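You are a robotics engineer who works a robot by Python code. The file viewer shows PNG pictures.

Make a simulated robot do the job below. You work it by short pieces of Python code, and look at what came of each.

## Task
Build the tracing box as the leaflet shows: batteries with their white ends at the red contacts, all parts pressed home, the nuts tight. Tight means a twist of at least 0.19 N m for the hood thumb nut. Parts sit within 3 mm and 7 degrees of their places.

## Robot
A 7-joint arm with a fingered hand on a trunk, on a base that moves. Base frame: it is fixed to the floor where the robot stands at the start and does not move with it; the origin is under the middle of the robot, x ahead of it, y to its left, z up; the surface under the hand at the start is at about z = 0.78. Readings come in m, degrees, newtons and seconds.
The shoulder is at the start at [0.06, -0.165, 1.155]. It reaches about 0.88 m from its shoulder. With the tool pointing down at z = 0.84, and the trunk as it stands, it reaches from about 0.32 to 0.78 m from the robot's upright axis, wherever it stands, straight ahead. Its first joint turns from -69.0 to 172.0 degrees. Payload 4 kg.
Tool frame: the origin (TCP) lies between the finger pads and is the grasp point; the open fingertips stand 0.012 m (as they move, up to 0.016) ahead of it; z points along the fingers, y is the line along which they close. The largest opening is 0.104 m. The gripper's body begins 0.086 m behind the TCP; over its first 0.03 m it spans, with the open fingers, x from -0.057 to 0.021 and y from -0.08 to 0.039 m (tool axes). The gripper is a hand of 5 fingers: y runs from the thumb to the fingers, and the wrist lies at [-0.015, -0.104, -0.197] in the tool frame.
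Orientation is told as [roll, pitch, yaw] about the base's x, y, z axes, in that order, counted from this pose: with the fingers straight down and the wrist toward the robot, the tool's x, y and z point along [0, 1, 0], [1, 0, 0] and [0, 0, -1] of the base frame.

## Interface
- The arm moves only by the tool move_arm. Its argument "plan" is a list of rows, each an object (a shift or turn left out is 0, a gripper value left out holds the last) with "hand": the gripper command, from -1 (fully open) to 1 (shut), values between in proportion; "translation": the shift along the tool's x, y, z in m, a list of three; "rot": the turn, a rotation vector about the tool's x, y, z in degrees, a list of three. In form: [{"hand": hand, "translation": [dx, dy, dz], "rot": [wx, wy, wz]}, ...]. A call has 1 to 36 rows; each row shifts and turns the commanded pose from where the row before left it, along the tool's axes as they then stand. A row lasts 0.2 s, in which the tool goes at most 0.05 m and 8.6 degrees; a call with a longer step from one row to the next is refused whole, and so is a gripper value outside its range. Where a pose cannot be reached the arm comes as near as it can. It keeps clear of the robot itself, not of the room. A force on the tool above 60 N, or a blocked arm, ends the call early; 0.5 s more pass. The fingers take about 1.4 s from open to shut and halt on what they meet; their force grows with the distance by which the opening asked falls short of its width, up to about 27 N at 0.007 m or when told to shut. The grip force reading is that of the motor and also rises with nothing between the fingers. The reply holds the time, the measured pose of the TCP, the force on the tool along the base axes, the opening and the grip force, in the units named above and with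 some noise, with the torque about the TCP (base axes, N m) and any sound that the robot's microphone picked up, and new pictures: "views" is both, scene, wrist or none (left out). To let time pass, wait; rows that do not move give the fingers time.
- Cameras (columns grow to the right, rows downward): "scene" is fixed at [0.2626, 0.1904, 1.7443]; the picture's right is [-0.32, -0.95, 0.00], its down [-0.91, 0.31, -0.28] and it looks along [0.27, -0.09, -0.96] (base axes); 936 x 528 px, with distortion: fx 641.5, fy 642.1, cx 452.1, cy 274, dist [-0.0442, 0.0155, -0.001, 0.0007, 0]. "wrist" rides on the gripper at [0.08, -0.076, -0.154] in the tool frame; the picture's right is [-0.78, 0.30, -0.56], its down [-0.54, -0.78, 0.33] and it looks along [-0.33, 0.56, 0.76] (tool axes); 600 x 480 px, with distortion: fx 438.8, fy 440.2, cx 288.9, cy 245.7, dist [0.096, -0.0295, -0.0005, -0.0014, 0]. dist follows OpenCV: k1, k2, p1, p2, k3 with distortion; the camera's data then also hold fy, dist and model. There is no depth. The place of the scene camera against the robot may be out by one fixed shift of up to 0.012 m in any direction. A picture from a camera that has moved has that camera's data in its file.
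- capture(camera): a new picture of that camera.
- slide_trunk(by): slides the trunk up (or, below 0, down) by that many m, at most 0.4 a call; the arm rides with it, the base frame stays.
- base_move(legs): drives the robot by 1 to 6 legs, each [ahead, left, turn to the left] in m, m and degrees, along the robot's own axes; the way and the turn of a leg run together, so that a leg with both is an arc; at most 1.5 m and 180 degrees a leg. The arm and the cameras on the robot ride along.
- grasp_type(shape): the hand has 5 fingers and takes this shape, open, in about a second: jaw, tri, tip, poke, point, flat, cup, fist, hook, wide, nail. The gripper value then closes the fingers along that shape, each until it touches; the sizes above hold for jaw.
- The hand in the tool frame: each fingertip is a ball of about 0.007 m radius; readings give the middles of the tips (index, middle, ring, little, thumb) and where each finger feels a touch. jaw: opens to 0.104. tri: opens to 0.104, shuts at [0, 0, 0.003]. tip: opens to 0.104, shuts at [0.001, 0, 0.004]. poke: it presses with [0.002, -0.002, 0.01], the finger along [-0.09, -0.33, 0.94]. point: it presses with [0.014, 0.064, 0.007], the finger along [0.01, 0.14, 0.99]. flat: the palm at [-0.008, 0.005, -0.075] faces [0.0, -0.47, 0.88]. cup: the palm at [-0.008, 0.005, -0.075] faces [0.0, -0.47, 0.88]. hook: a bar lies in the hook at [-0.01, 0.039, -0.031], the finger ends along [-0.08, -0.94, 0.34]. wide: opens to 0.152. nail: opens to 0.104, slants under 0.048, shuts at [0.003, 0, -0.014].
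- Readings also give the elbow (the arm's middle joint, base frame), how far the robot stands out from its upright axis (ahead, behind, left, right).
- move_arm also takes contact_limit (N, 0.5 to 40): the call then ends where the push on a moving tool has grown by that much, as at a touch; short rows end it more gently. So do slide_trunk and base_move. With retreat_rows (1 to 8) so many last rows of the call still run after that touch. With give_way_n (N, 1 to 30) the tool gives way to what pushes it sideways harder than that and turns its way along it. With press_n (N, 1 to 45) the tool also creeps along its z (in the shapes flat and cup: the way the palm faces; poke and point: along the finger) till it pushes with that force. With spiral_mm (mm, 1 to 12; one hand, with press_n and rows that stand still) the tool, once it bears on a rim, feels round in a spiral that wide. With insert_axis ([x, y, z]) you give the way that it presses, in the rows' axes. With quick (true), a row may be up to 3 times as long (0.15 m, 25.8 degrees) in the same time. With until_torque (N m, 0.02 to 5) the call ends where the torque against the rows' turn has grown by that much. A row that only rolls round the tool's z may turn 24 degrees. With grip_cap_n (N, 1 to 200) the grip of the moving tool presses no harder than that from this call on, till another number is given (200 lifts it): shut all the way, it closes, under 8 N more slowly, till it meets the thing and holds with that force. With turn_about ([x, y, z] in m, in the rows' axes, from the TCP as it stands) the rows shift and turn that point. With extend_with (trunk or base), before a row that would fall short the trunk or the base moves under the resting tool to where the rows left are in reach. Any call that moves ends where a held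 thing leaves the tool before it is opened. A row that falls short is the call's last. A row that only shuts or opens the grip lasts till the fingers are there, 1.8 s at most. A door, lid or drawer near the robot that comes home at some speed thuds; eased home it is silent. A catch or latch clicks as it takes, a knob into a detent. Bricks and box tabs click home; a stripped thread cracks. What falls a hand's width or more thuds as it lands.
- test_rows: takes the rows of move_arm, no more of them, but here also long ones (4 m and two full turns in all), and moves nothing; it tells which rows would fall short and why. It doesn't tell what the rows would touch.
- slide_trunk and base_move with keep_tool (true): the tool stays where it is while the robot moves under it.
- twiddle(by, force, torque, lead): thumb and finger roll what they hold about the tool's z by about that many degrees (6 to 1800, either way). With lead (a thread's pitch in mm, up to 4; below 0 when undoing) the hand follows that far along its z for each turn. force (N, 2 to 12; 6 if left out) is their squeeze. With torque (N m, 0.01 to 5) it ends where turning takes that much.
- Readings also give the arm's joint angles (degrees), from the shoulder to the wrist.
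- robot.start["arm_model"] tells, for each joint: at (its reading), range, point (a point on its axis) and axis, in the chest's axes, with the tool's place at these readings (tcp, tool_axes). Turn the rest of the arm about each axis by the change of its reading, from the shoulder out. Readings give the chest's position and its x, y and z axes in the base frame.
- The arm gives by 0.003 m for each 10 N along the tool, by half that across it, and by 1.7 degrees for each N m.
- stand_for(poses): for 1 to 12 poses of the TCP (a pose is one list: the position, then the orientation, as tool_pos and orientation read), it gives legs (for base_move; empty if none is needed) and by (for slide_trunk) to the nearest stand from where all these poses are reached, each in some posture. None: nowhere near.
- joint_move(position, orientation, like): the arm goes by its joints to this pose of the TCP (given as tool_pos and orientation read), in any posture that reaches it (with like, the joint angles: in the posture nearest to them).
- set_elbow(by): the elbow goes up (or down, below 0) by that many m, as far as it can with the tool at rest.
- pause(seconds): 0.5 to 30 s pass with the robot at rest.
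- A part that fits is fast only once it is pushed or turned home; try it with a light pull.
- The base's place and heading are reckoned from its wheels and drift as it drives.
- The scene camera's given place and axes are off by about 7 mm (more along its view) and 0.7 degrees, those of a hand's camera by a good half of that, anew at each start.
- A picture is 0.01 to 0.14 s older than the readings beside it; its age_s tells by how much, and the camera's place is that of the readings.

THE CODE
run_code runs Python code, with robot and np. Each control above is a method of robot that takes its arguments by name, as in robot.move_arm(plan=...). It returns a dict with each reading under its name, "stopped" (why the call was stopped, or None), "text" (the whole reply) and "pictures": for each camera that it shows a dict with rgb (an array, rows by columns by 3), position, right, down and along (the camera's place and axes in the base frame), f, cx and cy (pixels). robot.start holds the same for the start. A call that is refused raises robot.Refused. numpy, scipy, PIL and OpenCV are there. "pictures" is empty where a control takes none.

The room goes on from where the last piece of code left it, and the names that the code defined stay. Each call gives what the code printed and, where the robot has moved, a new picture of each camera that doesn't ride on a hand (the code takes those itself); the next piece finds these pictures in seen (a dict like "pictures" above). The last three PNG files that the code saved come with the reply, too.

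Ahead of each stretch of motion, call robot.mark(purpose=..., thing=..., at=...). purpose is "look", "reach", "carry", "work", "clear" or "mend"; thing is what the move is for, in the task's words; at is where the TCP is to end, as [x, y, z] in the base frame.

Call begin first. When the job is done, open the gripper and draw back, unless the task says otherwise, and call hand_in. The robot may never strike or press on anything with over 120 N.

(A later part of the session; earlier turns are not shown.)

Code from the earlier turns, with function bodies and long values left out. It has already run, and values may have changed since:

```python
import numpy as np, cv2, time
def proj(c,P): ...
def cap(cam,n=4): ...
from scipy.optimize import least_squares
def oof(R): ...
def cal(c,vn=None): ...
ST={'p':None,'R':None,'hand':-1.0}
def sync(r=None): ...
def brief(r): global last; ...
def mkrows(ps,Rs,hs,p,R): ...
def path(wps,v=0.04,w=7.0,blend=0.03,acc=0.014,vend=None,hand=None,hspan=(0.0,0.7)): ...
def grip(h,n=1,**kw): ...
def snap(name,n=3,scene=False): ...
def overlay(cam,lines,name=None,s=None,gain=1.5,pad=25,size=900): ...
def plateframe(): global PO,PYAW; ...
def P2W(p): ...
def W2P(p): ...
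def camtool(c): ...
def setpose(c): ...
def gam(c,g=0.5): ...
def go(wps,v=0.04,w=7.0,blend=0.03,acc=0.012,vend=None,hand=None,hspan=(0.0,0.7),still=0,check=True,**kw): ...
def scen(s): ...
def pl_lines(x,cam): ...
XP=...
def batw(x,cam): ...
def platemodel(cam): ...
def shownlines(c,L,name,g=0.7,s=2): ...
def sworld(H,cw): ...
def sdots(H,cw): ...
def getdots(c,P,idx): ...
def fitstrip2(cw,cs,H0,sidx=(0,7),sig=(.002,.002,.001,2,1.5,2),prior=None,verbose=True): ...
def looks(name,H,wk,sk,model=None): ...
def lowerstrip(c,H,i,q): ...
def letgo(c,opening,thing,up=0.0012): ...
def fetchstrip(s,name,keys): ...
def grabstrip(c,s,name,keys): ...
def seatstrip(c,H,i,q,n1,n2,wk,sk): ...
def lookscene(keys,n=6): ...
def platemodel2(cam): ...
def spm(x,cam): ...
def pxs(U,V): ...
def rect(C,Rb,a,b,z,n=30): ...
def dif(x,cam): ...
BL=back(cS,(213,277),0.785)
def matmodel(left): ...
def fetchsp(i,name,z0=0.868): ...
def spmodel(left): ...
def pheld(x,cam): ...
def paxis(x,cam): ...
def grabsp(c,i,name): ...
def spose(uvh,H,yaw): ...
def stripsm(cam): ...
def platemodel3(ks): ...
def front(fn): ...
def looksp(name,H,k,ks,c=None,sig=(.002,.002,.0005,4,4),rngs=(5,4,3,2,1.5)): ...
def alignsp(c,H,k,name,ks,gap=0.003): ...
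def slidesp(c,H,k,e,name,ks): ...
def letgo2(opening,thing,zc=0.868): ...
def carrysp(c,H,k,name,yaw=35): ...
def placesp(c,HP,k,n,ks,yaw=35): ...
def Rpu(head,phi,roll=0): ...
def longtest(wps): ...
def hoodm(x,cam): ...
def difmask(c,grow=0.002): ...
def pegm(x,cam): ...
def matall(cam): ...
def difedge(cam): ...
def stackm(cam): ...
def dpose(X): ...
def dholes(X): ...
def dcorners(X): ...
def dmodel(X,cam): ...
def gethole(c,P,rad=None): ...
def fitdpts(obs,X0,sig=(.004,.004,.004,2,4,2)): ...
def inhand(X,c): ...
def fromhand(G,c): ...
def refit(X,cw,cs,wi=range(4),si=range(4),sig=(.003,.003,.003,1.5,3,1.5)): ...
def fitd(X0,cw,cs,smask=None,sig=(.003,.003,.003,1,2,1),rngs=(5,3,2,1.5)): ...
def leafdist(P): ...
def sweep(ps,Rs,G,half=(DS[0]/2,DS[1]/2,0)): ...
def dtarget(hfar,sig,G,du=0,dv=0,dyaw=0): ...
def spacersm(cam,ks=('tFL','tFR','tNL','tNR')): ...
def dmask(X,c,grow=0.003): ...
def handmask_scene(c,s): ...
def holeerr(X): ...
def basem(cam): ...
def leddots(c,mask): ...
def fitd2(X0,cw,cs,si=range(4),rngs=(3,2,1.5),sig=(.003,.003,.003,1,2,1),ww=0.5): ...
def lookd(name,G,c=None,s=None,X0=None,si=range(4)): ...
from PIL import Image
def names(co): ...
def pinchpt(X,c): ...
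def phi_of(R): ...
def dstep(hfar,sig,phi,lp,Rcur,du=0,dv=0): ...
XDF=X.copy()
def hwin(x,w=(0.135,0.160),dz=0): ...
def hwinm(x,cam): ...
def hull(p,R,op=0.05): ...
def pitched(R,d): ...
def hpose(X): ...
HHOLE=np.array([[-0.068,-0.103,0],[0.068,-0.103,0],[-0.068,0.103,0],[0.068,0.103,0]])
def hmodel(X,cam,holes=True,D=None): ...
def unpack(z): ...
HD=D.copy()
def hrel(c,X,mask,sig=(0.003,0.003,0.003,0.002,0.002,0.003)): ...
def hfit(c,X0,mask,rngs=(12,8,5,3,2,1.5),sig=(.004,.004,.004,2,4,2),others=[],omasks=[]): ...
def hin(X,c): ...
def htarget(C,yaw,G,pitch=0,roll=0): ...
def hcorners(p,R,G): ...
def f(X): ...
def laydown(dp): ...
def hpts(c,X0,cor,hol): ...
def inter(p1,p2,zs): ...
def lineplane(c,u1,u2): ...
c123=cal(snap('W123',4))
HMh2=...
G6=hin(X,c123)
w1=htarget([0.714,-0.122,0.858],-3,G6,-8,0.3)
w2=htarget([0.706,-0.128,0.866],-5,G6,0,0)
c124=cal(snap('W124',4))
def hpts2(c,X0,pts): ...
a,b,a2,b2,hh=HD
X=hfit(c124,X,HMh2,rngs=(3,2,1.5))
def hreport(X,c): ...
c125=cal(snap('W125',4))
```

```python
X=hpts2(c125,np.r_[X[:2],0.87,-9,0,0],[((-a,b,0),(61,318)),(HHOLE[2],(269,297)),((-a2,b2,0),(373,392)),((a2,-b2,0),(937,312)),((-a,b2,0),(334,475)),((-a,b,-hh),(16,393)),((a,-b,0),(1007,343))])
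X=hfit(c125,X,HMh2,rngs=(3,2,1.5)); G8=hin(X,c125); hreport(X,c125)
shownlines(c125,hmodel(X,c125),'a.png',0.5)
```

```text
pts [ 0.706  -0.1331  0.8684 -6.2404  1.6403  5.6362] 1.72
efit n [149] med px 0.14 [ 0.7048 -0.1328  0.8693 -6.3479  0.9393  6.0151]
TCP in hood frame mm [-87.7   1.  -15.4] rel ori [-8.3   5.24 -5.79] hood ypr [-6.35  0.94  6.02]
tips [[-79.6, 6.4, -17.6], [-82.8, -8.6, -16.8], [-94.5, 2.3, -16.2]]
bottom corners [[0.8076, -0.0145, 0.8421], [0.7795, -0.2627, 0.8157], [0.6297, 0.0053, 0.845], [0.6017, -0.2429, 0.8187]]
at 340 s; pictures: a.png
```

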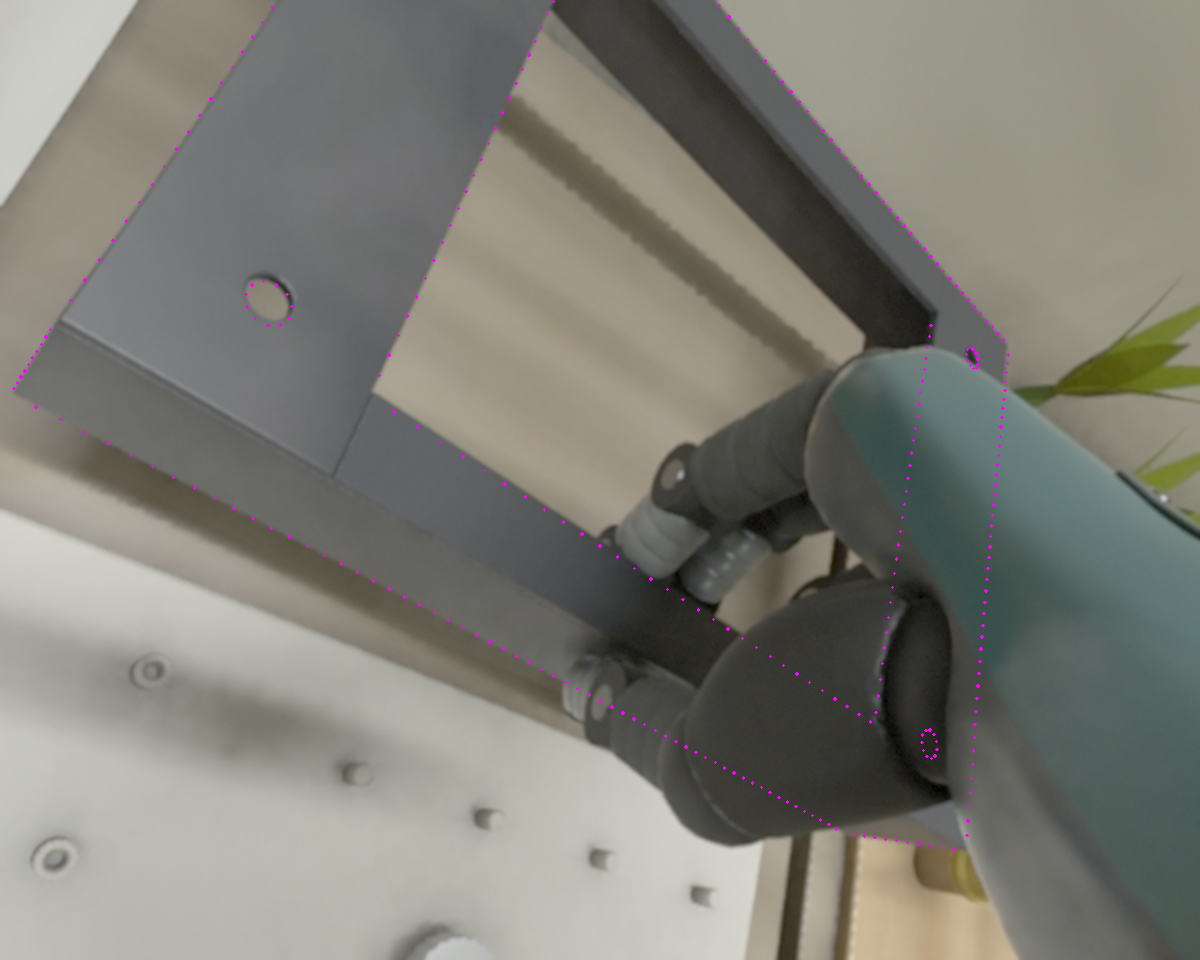

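```python
setpose(c125)
w1=htarget([0.695,-0.131,0.90],-6.3,G8,0,0); print(w1[0].round(3),oof(w1[1]).round(1))
r=go([w1],v=0.01,w=1.8,still=2)
c126=cal(snap('W126',4)); X=hfit(c126,fromhand(G8,c126),HMh2,rngs=(8,5,3,2,1.5)); G9=hin(X,c126); hreport(X,c126)
shownlines(c126,hmodel(X,c126),'a.png',0.5)
```

```text
tool in map [ 0.6177 -0.1205  0.8555] [ -2.37   6.76 -11.57]  reading-map mm [ 0.4  0.9 -0.2]
[ 0.608 -0.12   0.885] [ -8.3   5.2 -12.1]
time_s: 341.0 | tool_pos: [0.6075, -0.1192, 0.8846] | orientation: [-8.2, 5.2, -12.4] | wrist_force: [-0.2, 0.5, -2.6] | mean force: [-0.83, -0.01, -2.02] | torque: [0.03, 0.16, 0.01] | opening: 0.0069 | gripper_force: 26.8 | fingertips: [[0.0064, 0.0077, 0.0005], [-0.0077, 0.0065, 0.0017], [-0.0248, -0.0055, -0.0654], [-0.0372, -0.0051, -0.0702], [0.0024, -0.0069, 0.0004]] | touch: [[0.0074, 0.0149, -0.0157], [-0.0085, 0.0018, 0.0017], -, -, [0.0018, -0.0015, 0.0018]] | joint angles: [69.6, 61.7, -74.5, 106.9, -130.9, 78.8, -123.7] | elbow: [0.2812, -0.292, 1.0966] | joints allow a turn about the tool's z of: [310.0, -30.0]
   err mm [-0.4  1.2  0. ] deg [ 0.09 -0.06 -0.32]
mount [ 0.0797 -0.0757 -0.1542] [-0.04 -0.03 -0.1 ]
efit n [41] med px 0.38 [ 0.6914 -0.1285  0.9046 -5.1243  2.0454  1.7543]
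TCP in hood frame mm [-83.7   0.7 -23.1] rel ori [-9.73  3.04 -7.3 ] hood ypr [-5.12  2.05  1.75]
tips [[-75.4, 5.9, -25.0], [-78.3, -8.0, -23.8], [-90.3, 3.8, -23.5]]
bottom corners [[0.7905, -0.0102, 0.8661], [0.7678, -0.2602, 0.8585], [0.6124, 0.0057, 0.8725], [0.5897, -0.2442, 0.8649]]
at 341 s; pictures: scene, a.png
```

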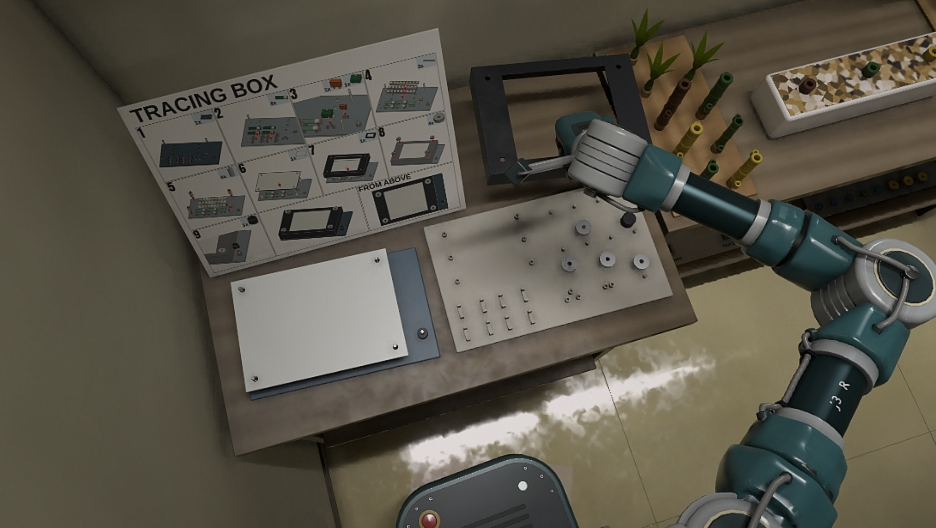

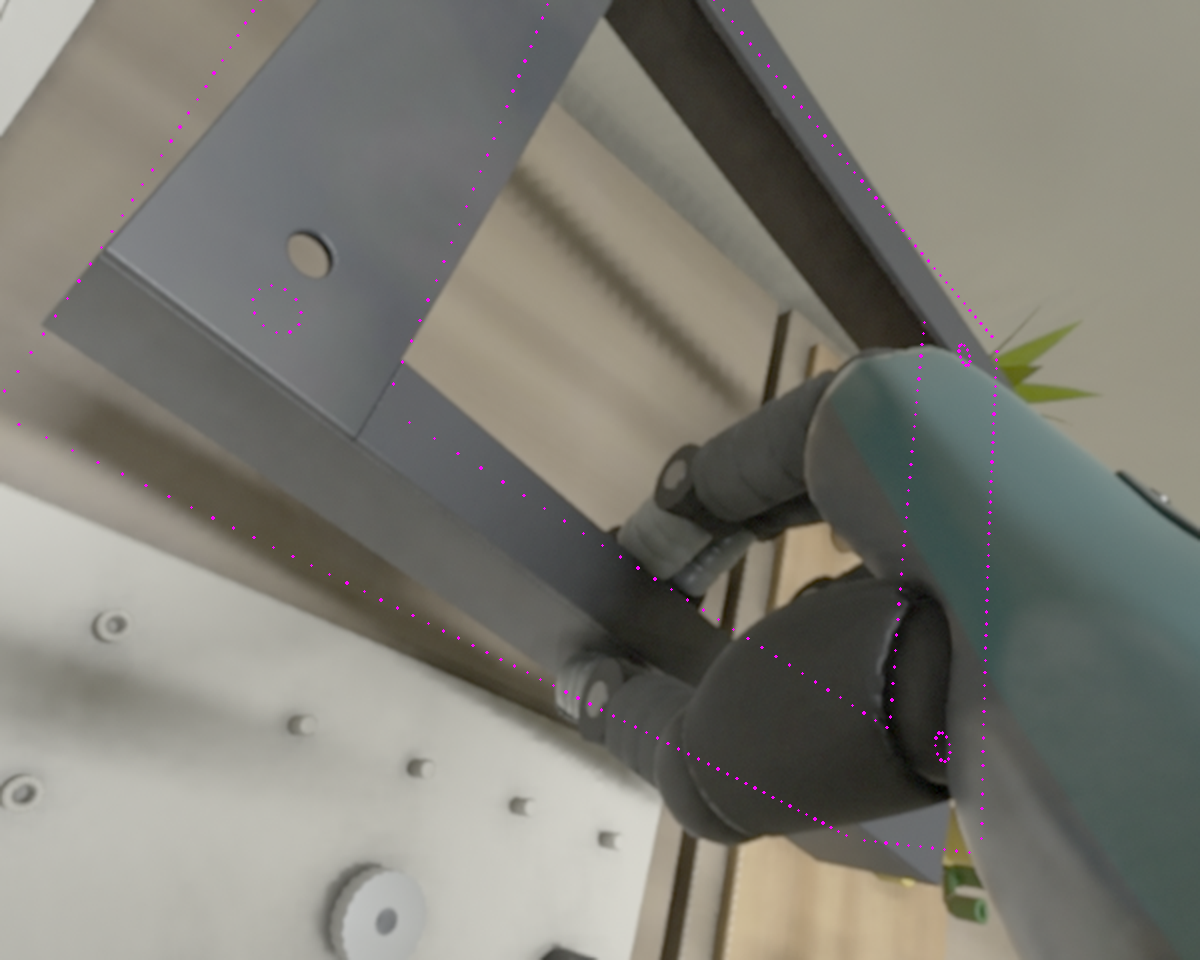

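```python
X=hpts2(c126,np.r_[X[:2],0.90,-6,2,8],[((-a,b,0),(105,249)),(HHOLE[2],(311,254)),((-a2,b2,0),(405,359)),((-a,b2,0),(357,438)),((-a,b,-hh),(42,324)),((-a,-b,0),(941,884)),((-a,-b,-hh),(818,859))])
X=hfit(c126,X,HMh2,rngs=(3,2,1.5)); G9=hin(X,c126); hreport(X,c126)
p,R=camtool(c126); C,Rb=hpose(X)
for t in ([0.0074, 0.0149, -0.0157], [-0.0085, 0.0018, 0.0017], [0.0018, -0.0015, 0.0018]): print('touch',((Rb.T@(p+R@t-C))*1000).round(1))
shownlines(c126,hmodel(X,c126),'a.png',0.5)
```

```text
pts [  0.6935  -0.1373   0.9022 -11.2858  -0.9429   2.9936] 1.51
efit n [156] med px 0.32 [  0.6931  -0.1371   0.9021 -11.3617  -0.6525   2.9275]
TCP in hood frame mm [-87.7  -0.6 -16.5] rel ori [-11.2    5.88  -1.29] hood ypr [-11.36  -0.65   2.93]
tips [[-80.1, 5.4, -19.0], [-81.5, -8.7, -17.3], [-94.6, 1.8, -16.6]]
bottom corners [[0.8063, -0.0299, 0.8704], [0.757, -0.2758, 0.8576], [0.6309, 0.0053, 0.8684], [0.5816, -0.2405, 0.8556]]
touch [-71.2   9.3  -4.1]
touch [-86.1  -9.3 -16.7]
touch [-89.4   0.8 -18.4]
at 341 s; pictures: a.png
```

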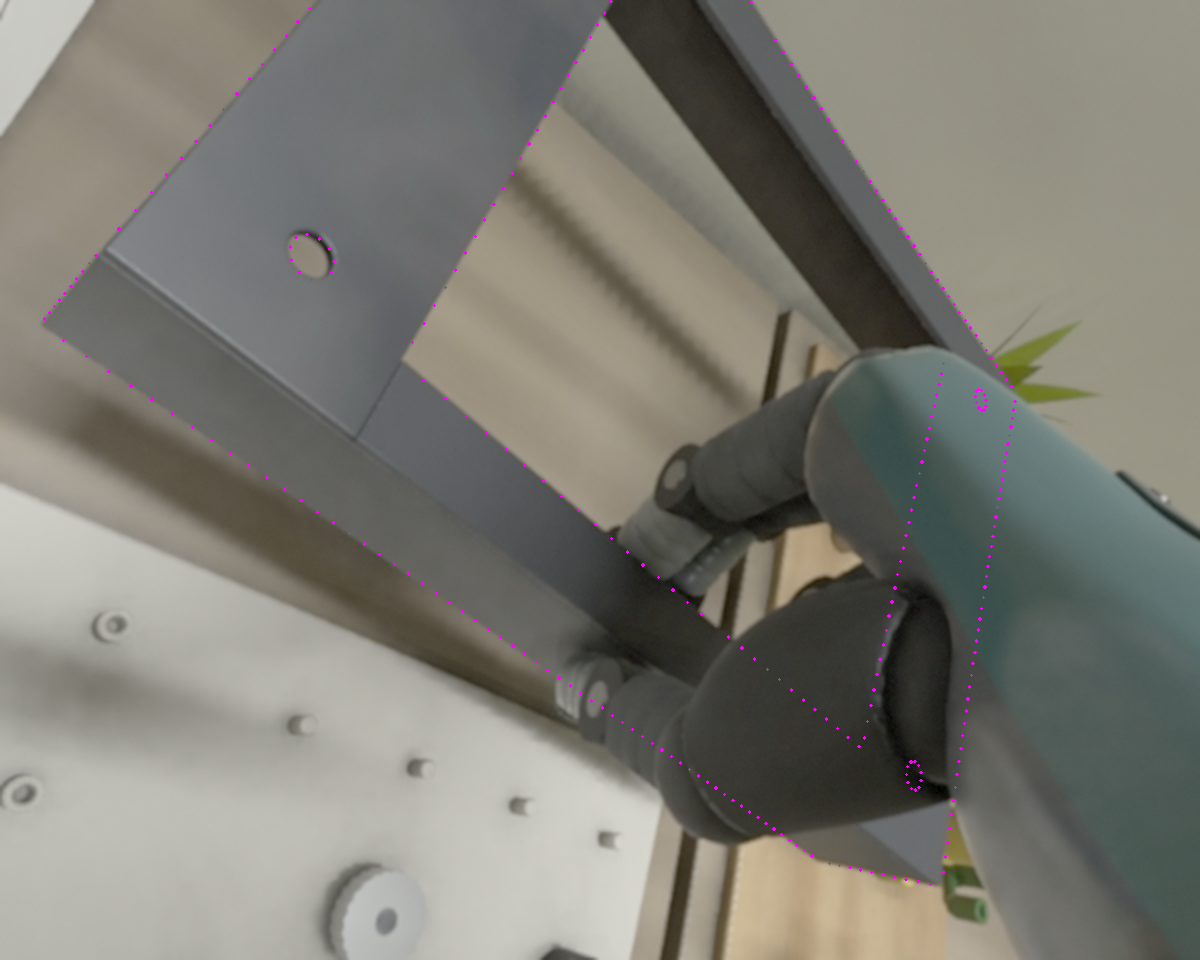

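```python
BR=np.array([0.637,0.034,0.785]); e_=(BL-BR)/np.linalg.norm(BL-BR); up_=np.array([0.7854,0.024,1.05])-np.array([0.6355,0.0344,0.785]); nl=np.cross(up_,e_); nl/=np.linalg.norm(nl); nl*=np.sign(nl[2]); print(nl)
setpose(c126)
PC=P2W([0,0,0])
cw=[([0.66,-0.142,0.915],-8),([0.548,-0.135,0.925],-6.3),([0.54,0.1,0.92],-6.3),([PC[0],PC[1]-0.04,0.908],PYAW),([PC[0],PC[1],0.897],PYAW)]
wps=[htarget(c_,y_,G9) for c_,y_ in cw]
ps,Rs,hs=path(wps,v=0.028,w=3,blend=0.06,acc=0.005)[:3]; print(len(ps))
for p,R in zip(ps,Rs):
    P=hcorners(p,R,G9); print(p.round(3),round(leafdist(P).min(),3),P[:,2].min().round(3),round(hull(p,R,0)[:,1].max(),3))
print(robot.test_rows(plan=mkrows(ps,Rs,hs,ST['p'],ST['R']))['text'])
print(longtest(wps+[htarget(P2W([0,0,0.062]),PYAW,G9),htarget(P2W([0,0,0.053]),PYAW,G9,6)]))
```

```text
[-0.86828264  0.05298194  0.49323238]
tool in map [ 0.6073 -0.1196  0.8846] [ -8.24   5.29 -12.35]  reading-map mm [0.2 0.4 0. ]
25
[ 0.602 -0.121  0.887] 0.029 0.858 0.019
[ 0.593 -0.124  0.89 ] 0.033 0.864 0.017
[ 0.579 -0.127  0.895] 0.037 0.871 0.016
[ 0.558 -0.129  0.899] 0.041 0.876 0.015
[ 0.533 -0.129  0.902] 0.043 0.879 0.015
[ 0.505 -0.127  0.905] 0.044 0.882 0.016
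[ 0.479 -0.116  0.907] 0.037 0.884 0.027
[ 0.464 -0.094  0.907] 0.035 0.885 0.049
[ 0.459 -0.066  0.907] 0.039 0.885 0.077
[ 0.458 -0.038  0.907] 0.041 0.884 0.105
[ 0.457 -0.01   0.906] 0.043 0.883 0.133
[0.456 0.018 0.905] 0.045 0.883 0.161
[0.455 0.046 0.905] 0.047 0.882 0.189
[0.454 0.074 0.904] 0.049 0.881 0.217
[0.453 0.102 0.903] 0.051 0.88 0.245
[0.452 0.13  0.902] 0.053 0.879 0.273
[0.45  0.158 0.9  ] 0.055 0.877 0.3
[0.449 0.185 0.898] 0.057 0.875 0.328
[0.448 0.213 0.896] 0.058 0.873 0.356
[0.446 0.241 0.894] 0.06 0.871 0.384
[0.445 0.266 0.891] 0.061 0.868 0.409
[0.445 0.286 0.888] 0.061 0.865 0.429
[0.444 0.3   0.884] 0.06 0.862 0.443
[0.444 0.31  0.882] 0.059 0.859 0.453
[0.444 0.315 0.881] 0.059 0.858 0.458
every row is in reach
fingertips at the last pose, as now bent (base frame): [[0.45, 0.32, 0.877], [0.447, 0.305, 0.879], [0.443, 0.302, 0.949], [0.442, 0.291, 0.956], [0.436, 0.317, 0.879]]
every row is in reach
fingertips at the last pose, as now bent (base frame): [[0.448, 0.32, 0.831], [0.446, 0.305, 0.833], [0.449, 0.302, 0.902], [0.449, 0.291, 0.91], [0.435, 0.317, 0.834]]
at 341 s; pictures: scene
```

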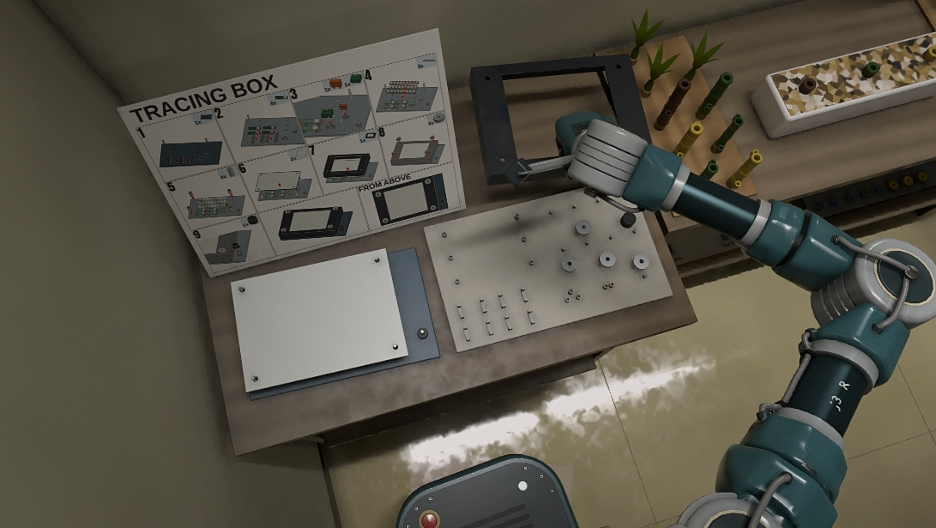

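```python
wps=[htarget(c_,y_,G9) for c_,y_ in [([0.66,-0.142,0.915],-8),([0.552,-0.135,0.925],-6.3),([0.546,-0.07,0.925],-6.3)]]
r=go(wps,v=0.028,w=3,blend=0.05,acc=0.005,still=1)
c127=cal(snap('W127',4)); X=fromhand(G9,c127); shownlines(c127,hmodel(X,c127),'b.png',0.5)
X=hfit(c127,X,HMh2,rngs=(10,6,4,3,2,1.5)); G10=hin(X,c127); hreport(X,c127)
shownlines(c127,hmodel(X,c127),'a.png',0.5)
```

```text
time_s: 344.1 | tool_pos: [0.4576, -0.0624, 0.9087] | orientation: [-11.3, 5.8, -7.4] | wrist_force: [-0.2, 0.2, -1.9] | torque: [0.02, 0.2, 0.02] | opening: 0.0065 | gripper_force: 27.1 | fingertips: [[0.0085, 0.0076, 0.0019], [-0.009, 0.0069, 0.0013], [-0.0248, -0.0055, -0.0654], [-0.0372, -0.0051, -0.0702], [0.0002, -0.0062, 0.0009]] | touch: [[0.01, 0.0133, -0.0174], [-0.0088, 0.0025, 0.0019], -, -, [0.0003, -0.0005, 0.0005]] | joint angles: [70.7, 69.8, -76.8, 139.2, -131.0, 93.2, -109.5] | elbow: [0.241, -0.317, 1.1099] | joints allow a turn about the tool's z of: [300.0, -40.0]
   err mm [-1.1 -1.4  0.2] deg [-0.11 -0.07  0.2 ]
mount [ 0.0806 -0.0757 -0.154 ] [ 0.08 -0.09 -0.1 ]
efit n [157] med px 0.26 [ 0.5458 -0.068   0.9249 -3.7088  0.2456 -3.4943]
TCP in hood frame mm [-88.1   1.6 -17. ] rel ori [-7.73  5.8  -3.2 ] hood ypr [-3.71  0.25 -3.49]
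tips [[-80.4, 9.3, -20.8], [-81.7, -7.9, -17.8], [-94.3, 2.0, -17.3]]
bottom corners [[0.6429, 0.0489, 0.8778], [0.6267, -0.2012, 0.8931], [0.4643, 0.0605, 0.8786], [0.4482, -0.1897, 0.8939]]
at 344 s; pictures: scene, b.png, a.png
```

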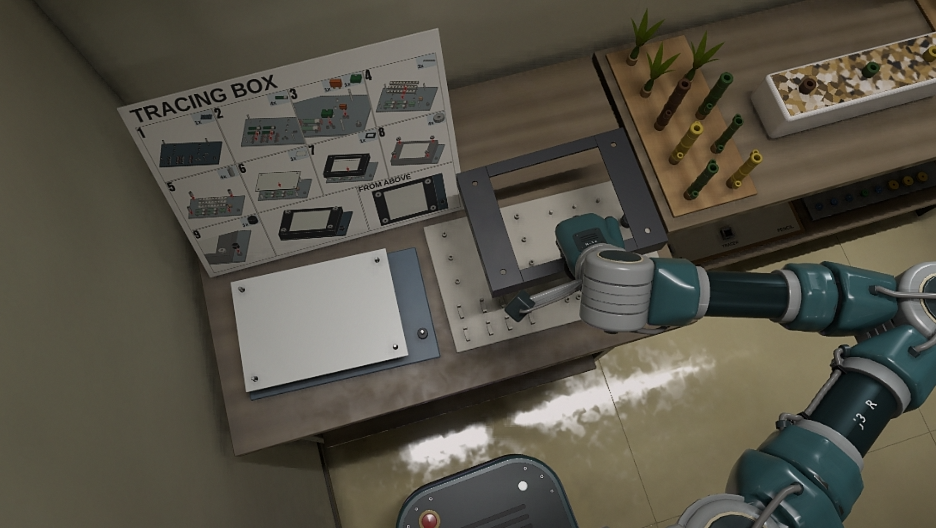

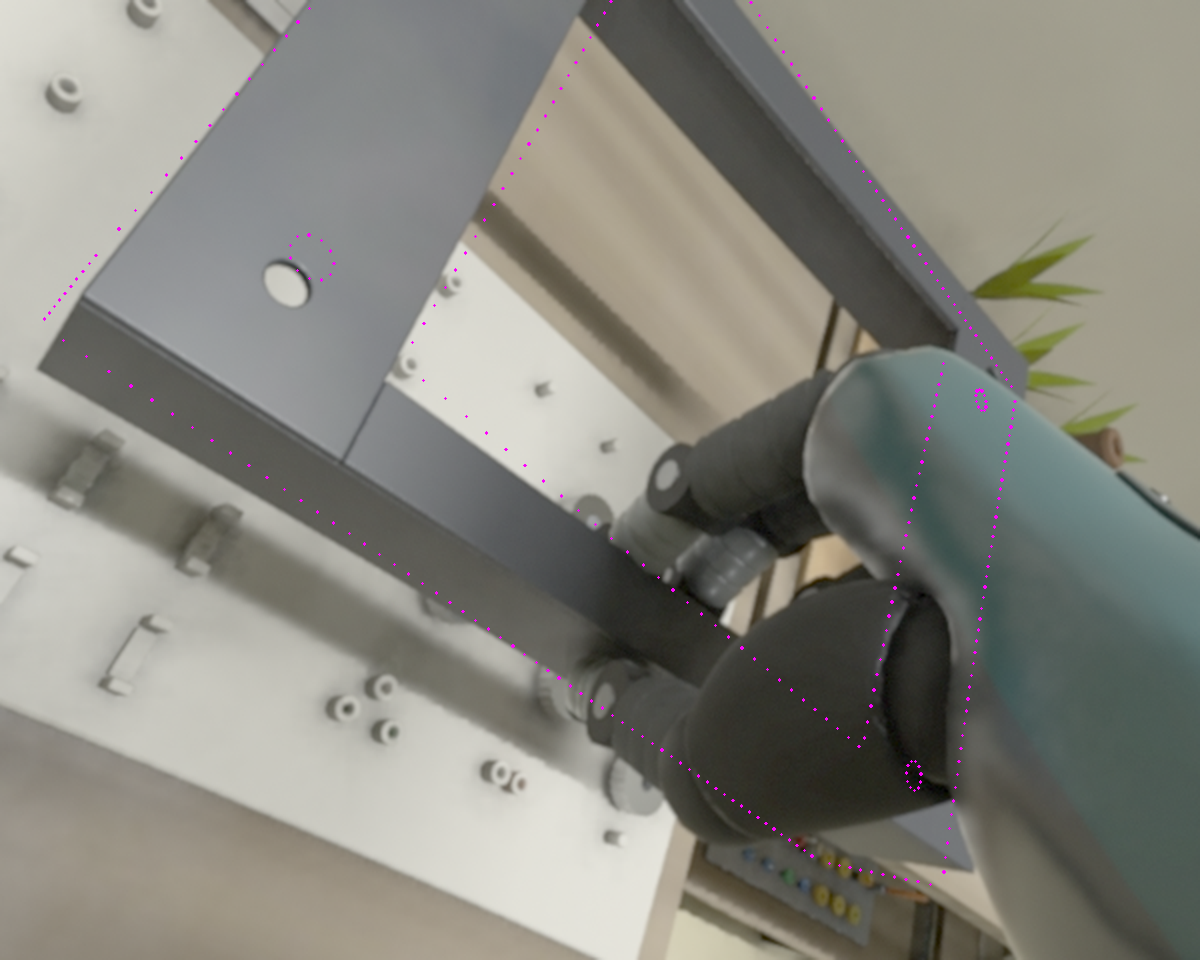

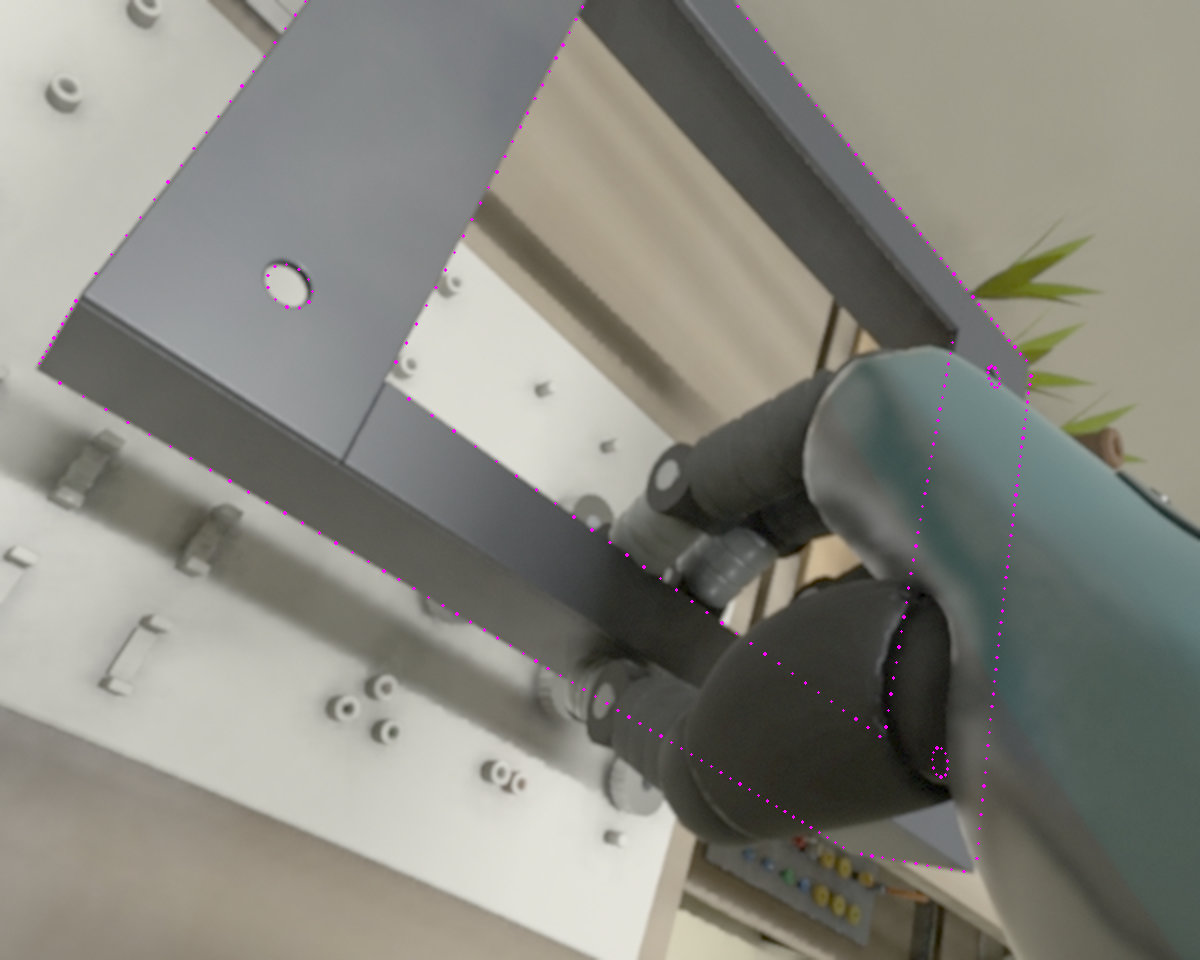

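```python
setpose(c127)
wps=[htarget(c_,y_,G10) for c_,y_ in [([0.54,0.1,0.922],-6.3),([PC[0],PC[1]-0.04,0.91],PYAW),([PC[0],PC[1],0.898],PYAW)]]
r=go(wps,v=0.028,w=3,blend=0.05,acc=0.005,still=3)
c128=cal(snap('W128',4)); s128=cal(cap('scene',6)); X=fromhand(G10,c128)
X=hfit(c128,X,HMh2,rngs=(10,6,4,3,2,1.5)); G11=hin(X,c128); hreport(X,c128)
shownlines(c128,hmodel(X,c128)+dmodel(XDF,c128)+pl_lines(XP,c128),'a.png',0.5)
overlay(gam(s128,0.6),hmodel(X,s128),'b.png',gain=1.2,size=1200,pad=25)
```

```text
tool in map [ 0.4579 -0.0618  0.9083] [-11.25   5.84  -7.25]  reading-map mm [-0.3 -0.6  0.4]
time_s: 349.7 | tool_pos: [0.4451, 0.3177, 0.8809] | orientation: [-7.7, 5.8, -9.6] | wrist_force: [-0.4, 0.6, -2.4] | mean force: [0.18, -0.19, -1.81] | torque: [0.04, 0.15, -0.02] | opening: 0.0066 | gripper_force: 27.2 | fingertips: [[0.0105, 0.0081, 0.0016], [-0.0096, 0.0085, 0.0036], [-0.0248, -0.0055, -0.0654], [-0.0372, -0.0051, -0.0702], [0.0021, -0.0055, 0.0004]] | touch: [[0.011, 0.0159, -0.0176], [-0.0103, 0.0046, 0.003], -, -, [0.0026, 0.0001, 0.0001]] | joint angles: [91.3, -3.5, -98.7, 105.8, -115.4, 102.3, -64.4] | elbow: [0.4514, 0.04, 1.1407] | joints allow a turn about the tool's z of: [290.0, -90.0]
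   err mm [ 0.7  0.7 -0.1] deg [ 0.02 -0.01 -0.08]
mount [ 0.08  -0.077 -0.154] [-0.05 -0.03 -0.03]
efit n [64] med px 0.26 [ 0.533   0.3027  0.8967 -7.4444 -0.7909 -1.9585]
TCP in hood frame mm [-90.6   3.9 -14.6] rel ori [-5.77  6.73 -1.93] hood ypr [-7.44 -0.79 -1.96]
tips [[-82.5, 13.9, -18.2], [-82.8, -6.3, -18.2], [-96.1, 6.1, -14.5]]
bottom corners [[0.6384, 0.4141, 0.8545], [0.6057, 0.1653, 0.8631], [0.461, 0.4373, 0.852], [0.4283, 0.1885, 0.8606]]
at 350 s; pictures: scene, a.png, b.png
```

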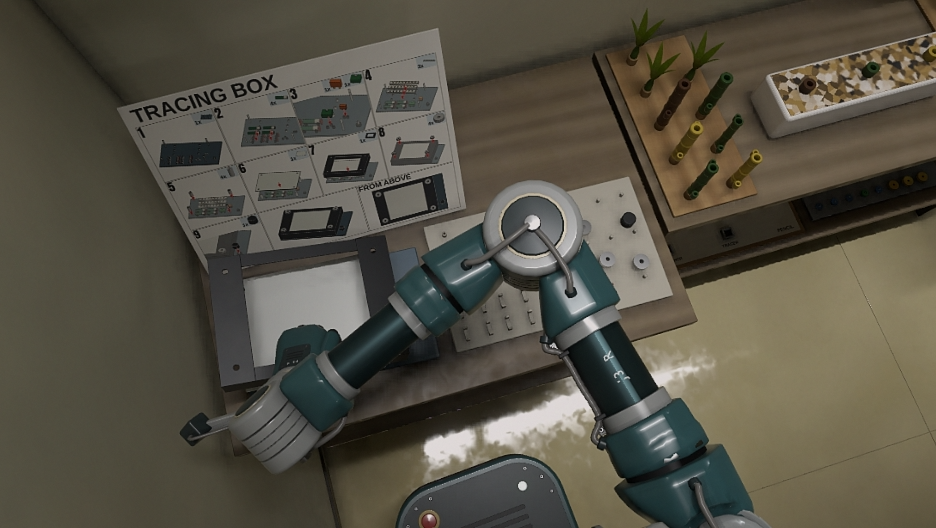

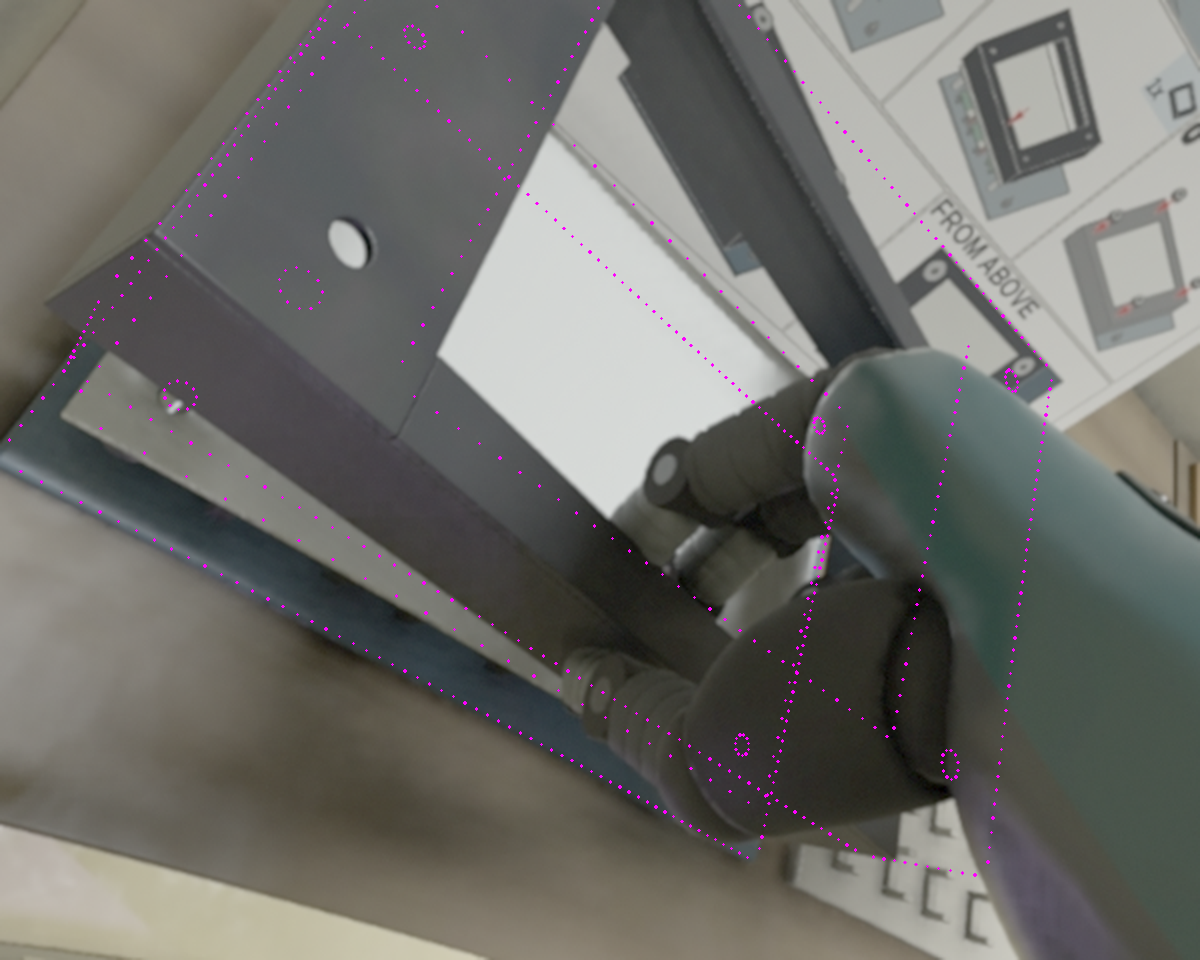

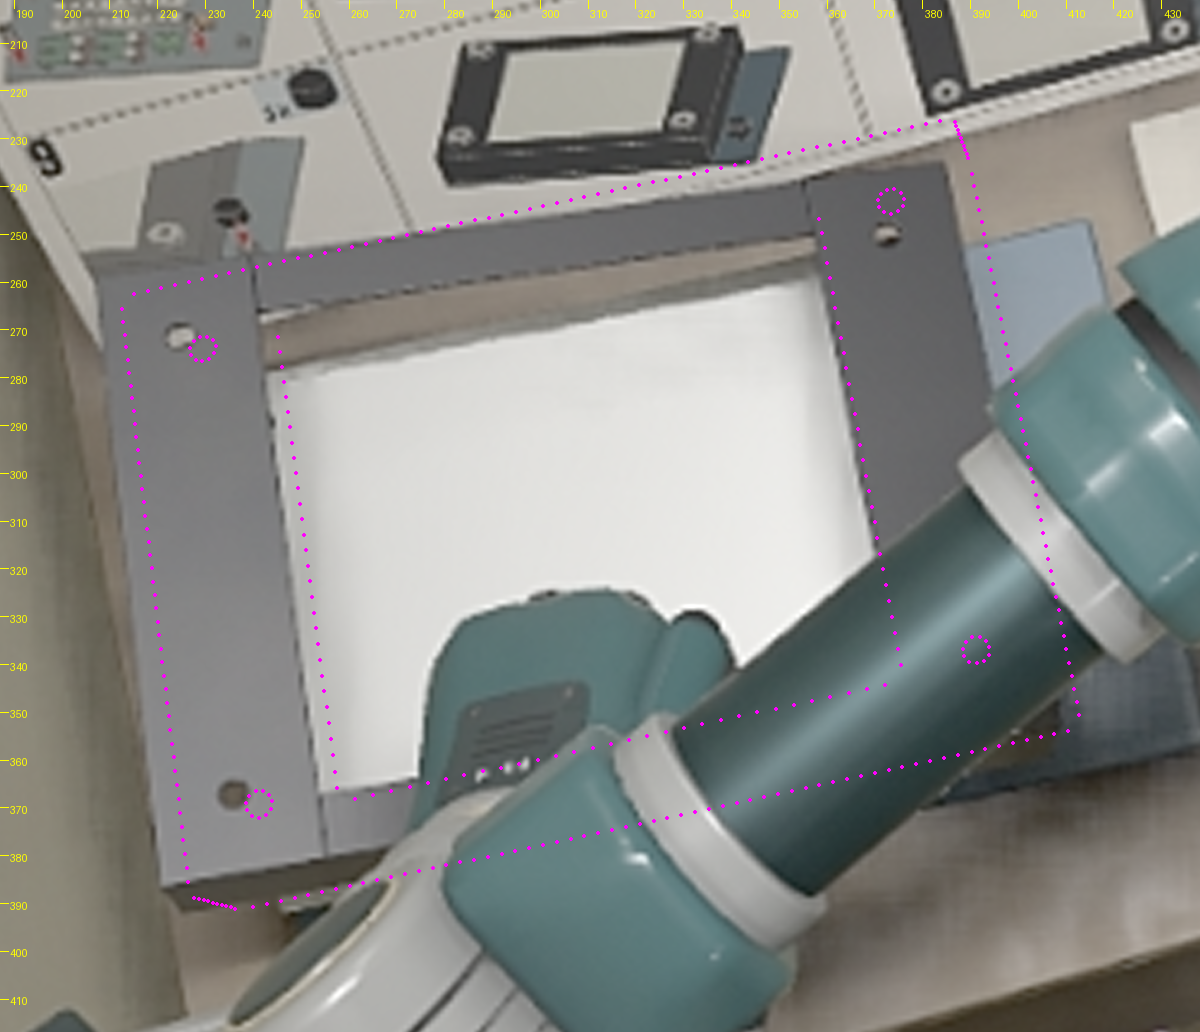

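```python
X=hpts2(c128,np.r_[X[:2],0.90,-10,2,8],[((-a,b,0),(153,232)),(HHOLE[2],(352,243)),((-a2,b2,0),(437,354)),((-a,b2,0),(396,438)),((-a,b,-hh),(47,301)),((-a,-b,0),(897,858))])
X=hfit(c128,X,HMh2,rngs=(4,3,2,1.5)); G11=hin(X,c128); hreport(X,c128)
shownlines(c128,hmodel(X,c128),'a.png',0.5)
overlay(gam(s128,0.6),hmodel(X,s128),'b.png',gain=1.2,size=1200,pad=25)
C,Rb=hpose(X); print([(W2P(C+Rb@[sa*a,sb*b,-hh])*1000).round(1).tolist() for sa in(1,-1) for sb in(1,-1)])
```

```text
pts [ 0.533   0.3038  0.8949 -7.157   0.7485  9.8827] 1.68
efit n [134] med px 0.20 [ 0.5325  0.3044  0.8937 -7.0948  2.0543  9.9084]
TCP in hood frame mm [-89.2  -0.6 -16.3] rel ori [-17.53   3.33  -3.12] hood ypr [-7.09  2.05  9.91]
tips [[-80.9, 8.5, -21.5], [-81.3, -11.3, -17.4], [-94.6, 1.6, -17.0]]
bottom corners [[0.6367, 0.4229, 0.8736], [0.6047, 0.1776, 0.8304], [0.4593, 0.445, 0.88], [0.4272, 0.1997, 0.8368]]
[[91.4, 128.0, 84.5], [86.6, -119.3, 41.3], [-87.4, 130.4, 90.9], [-92.2, -116.9, 47.7]]
at 350 s; pictures: a.png, b.png
```

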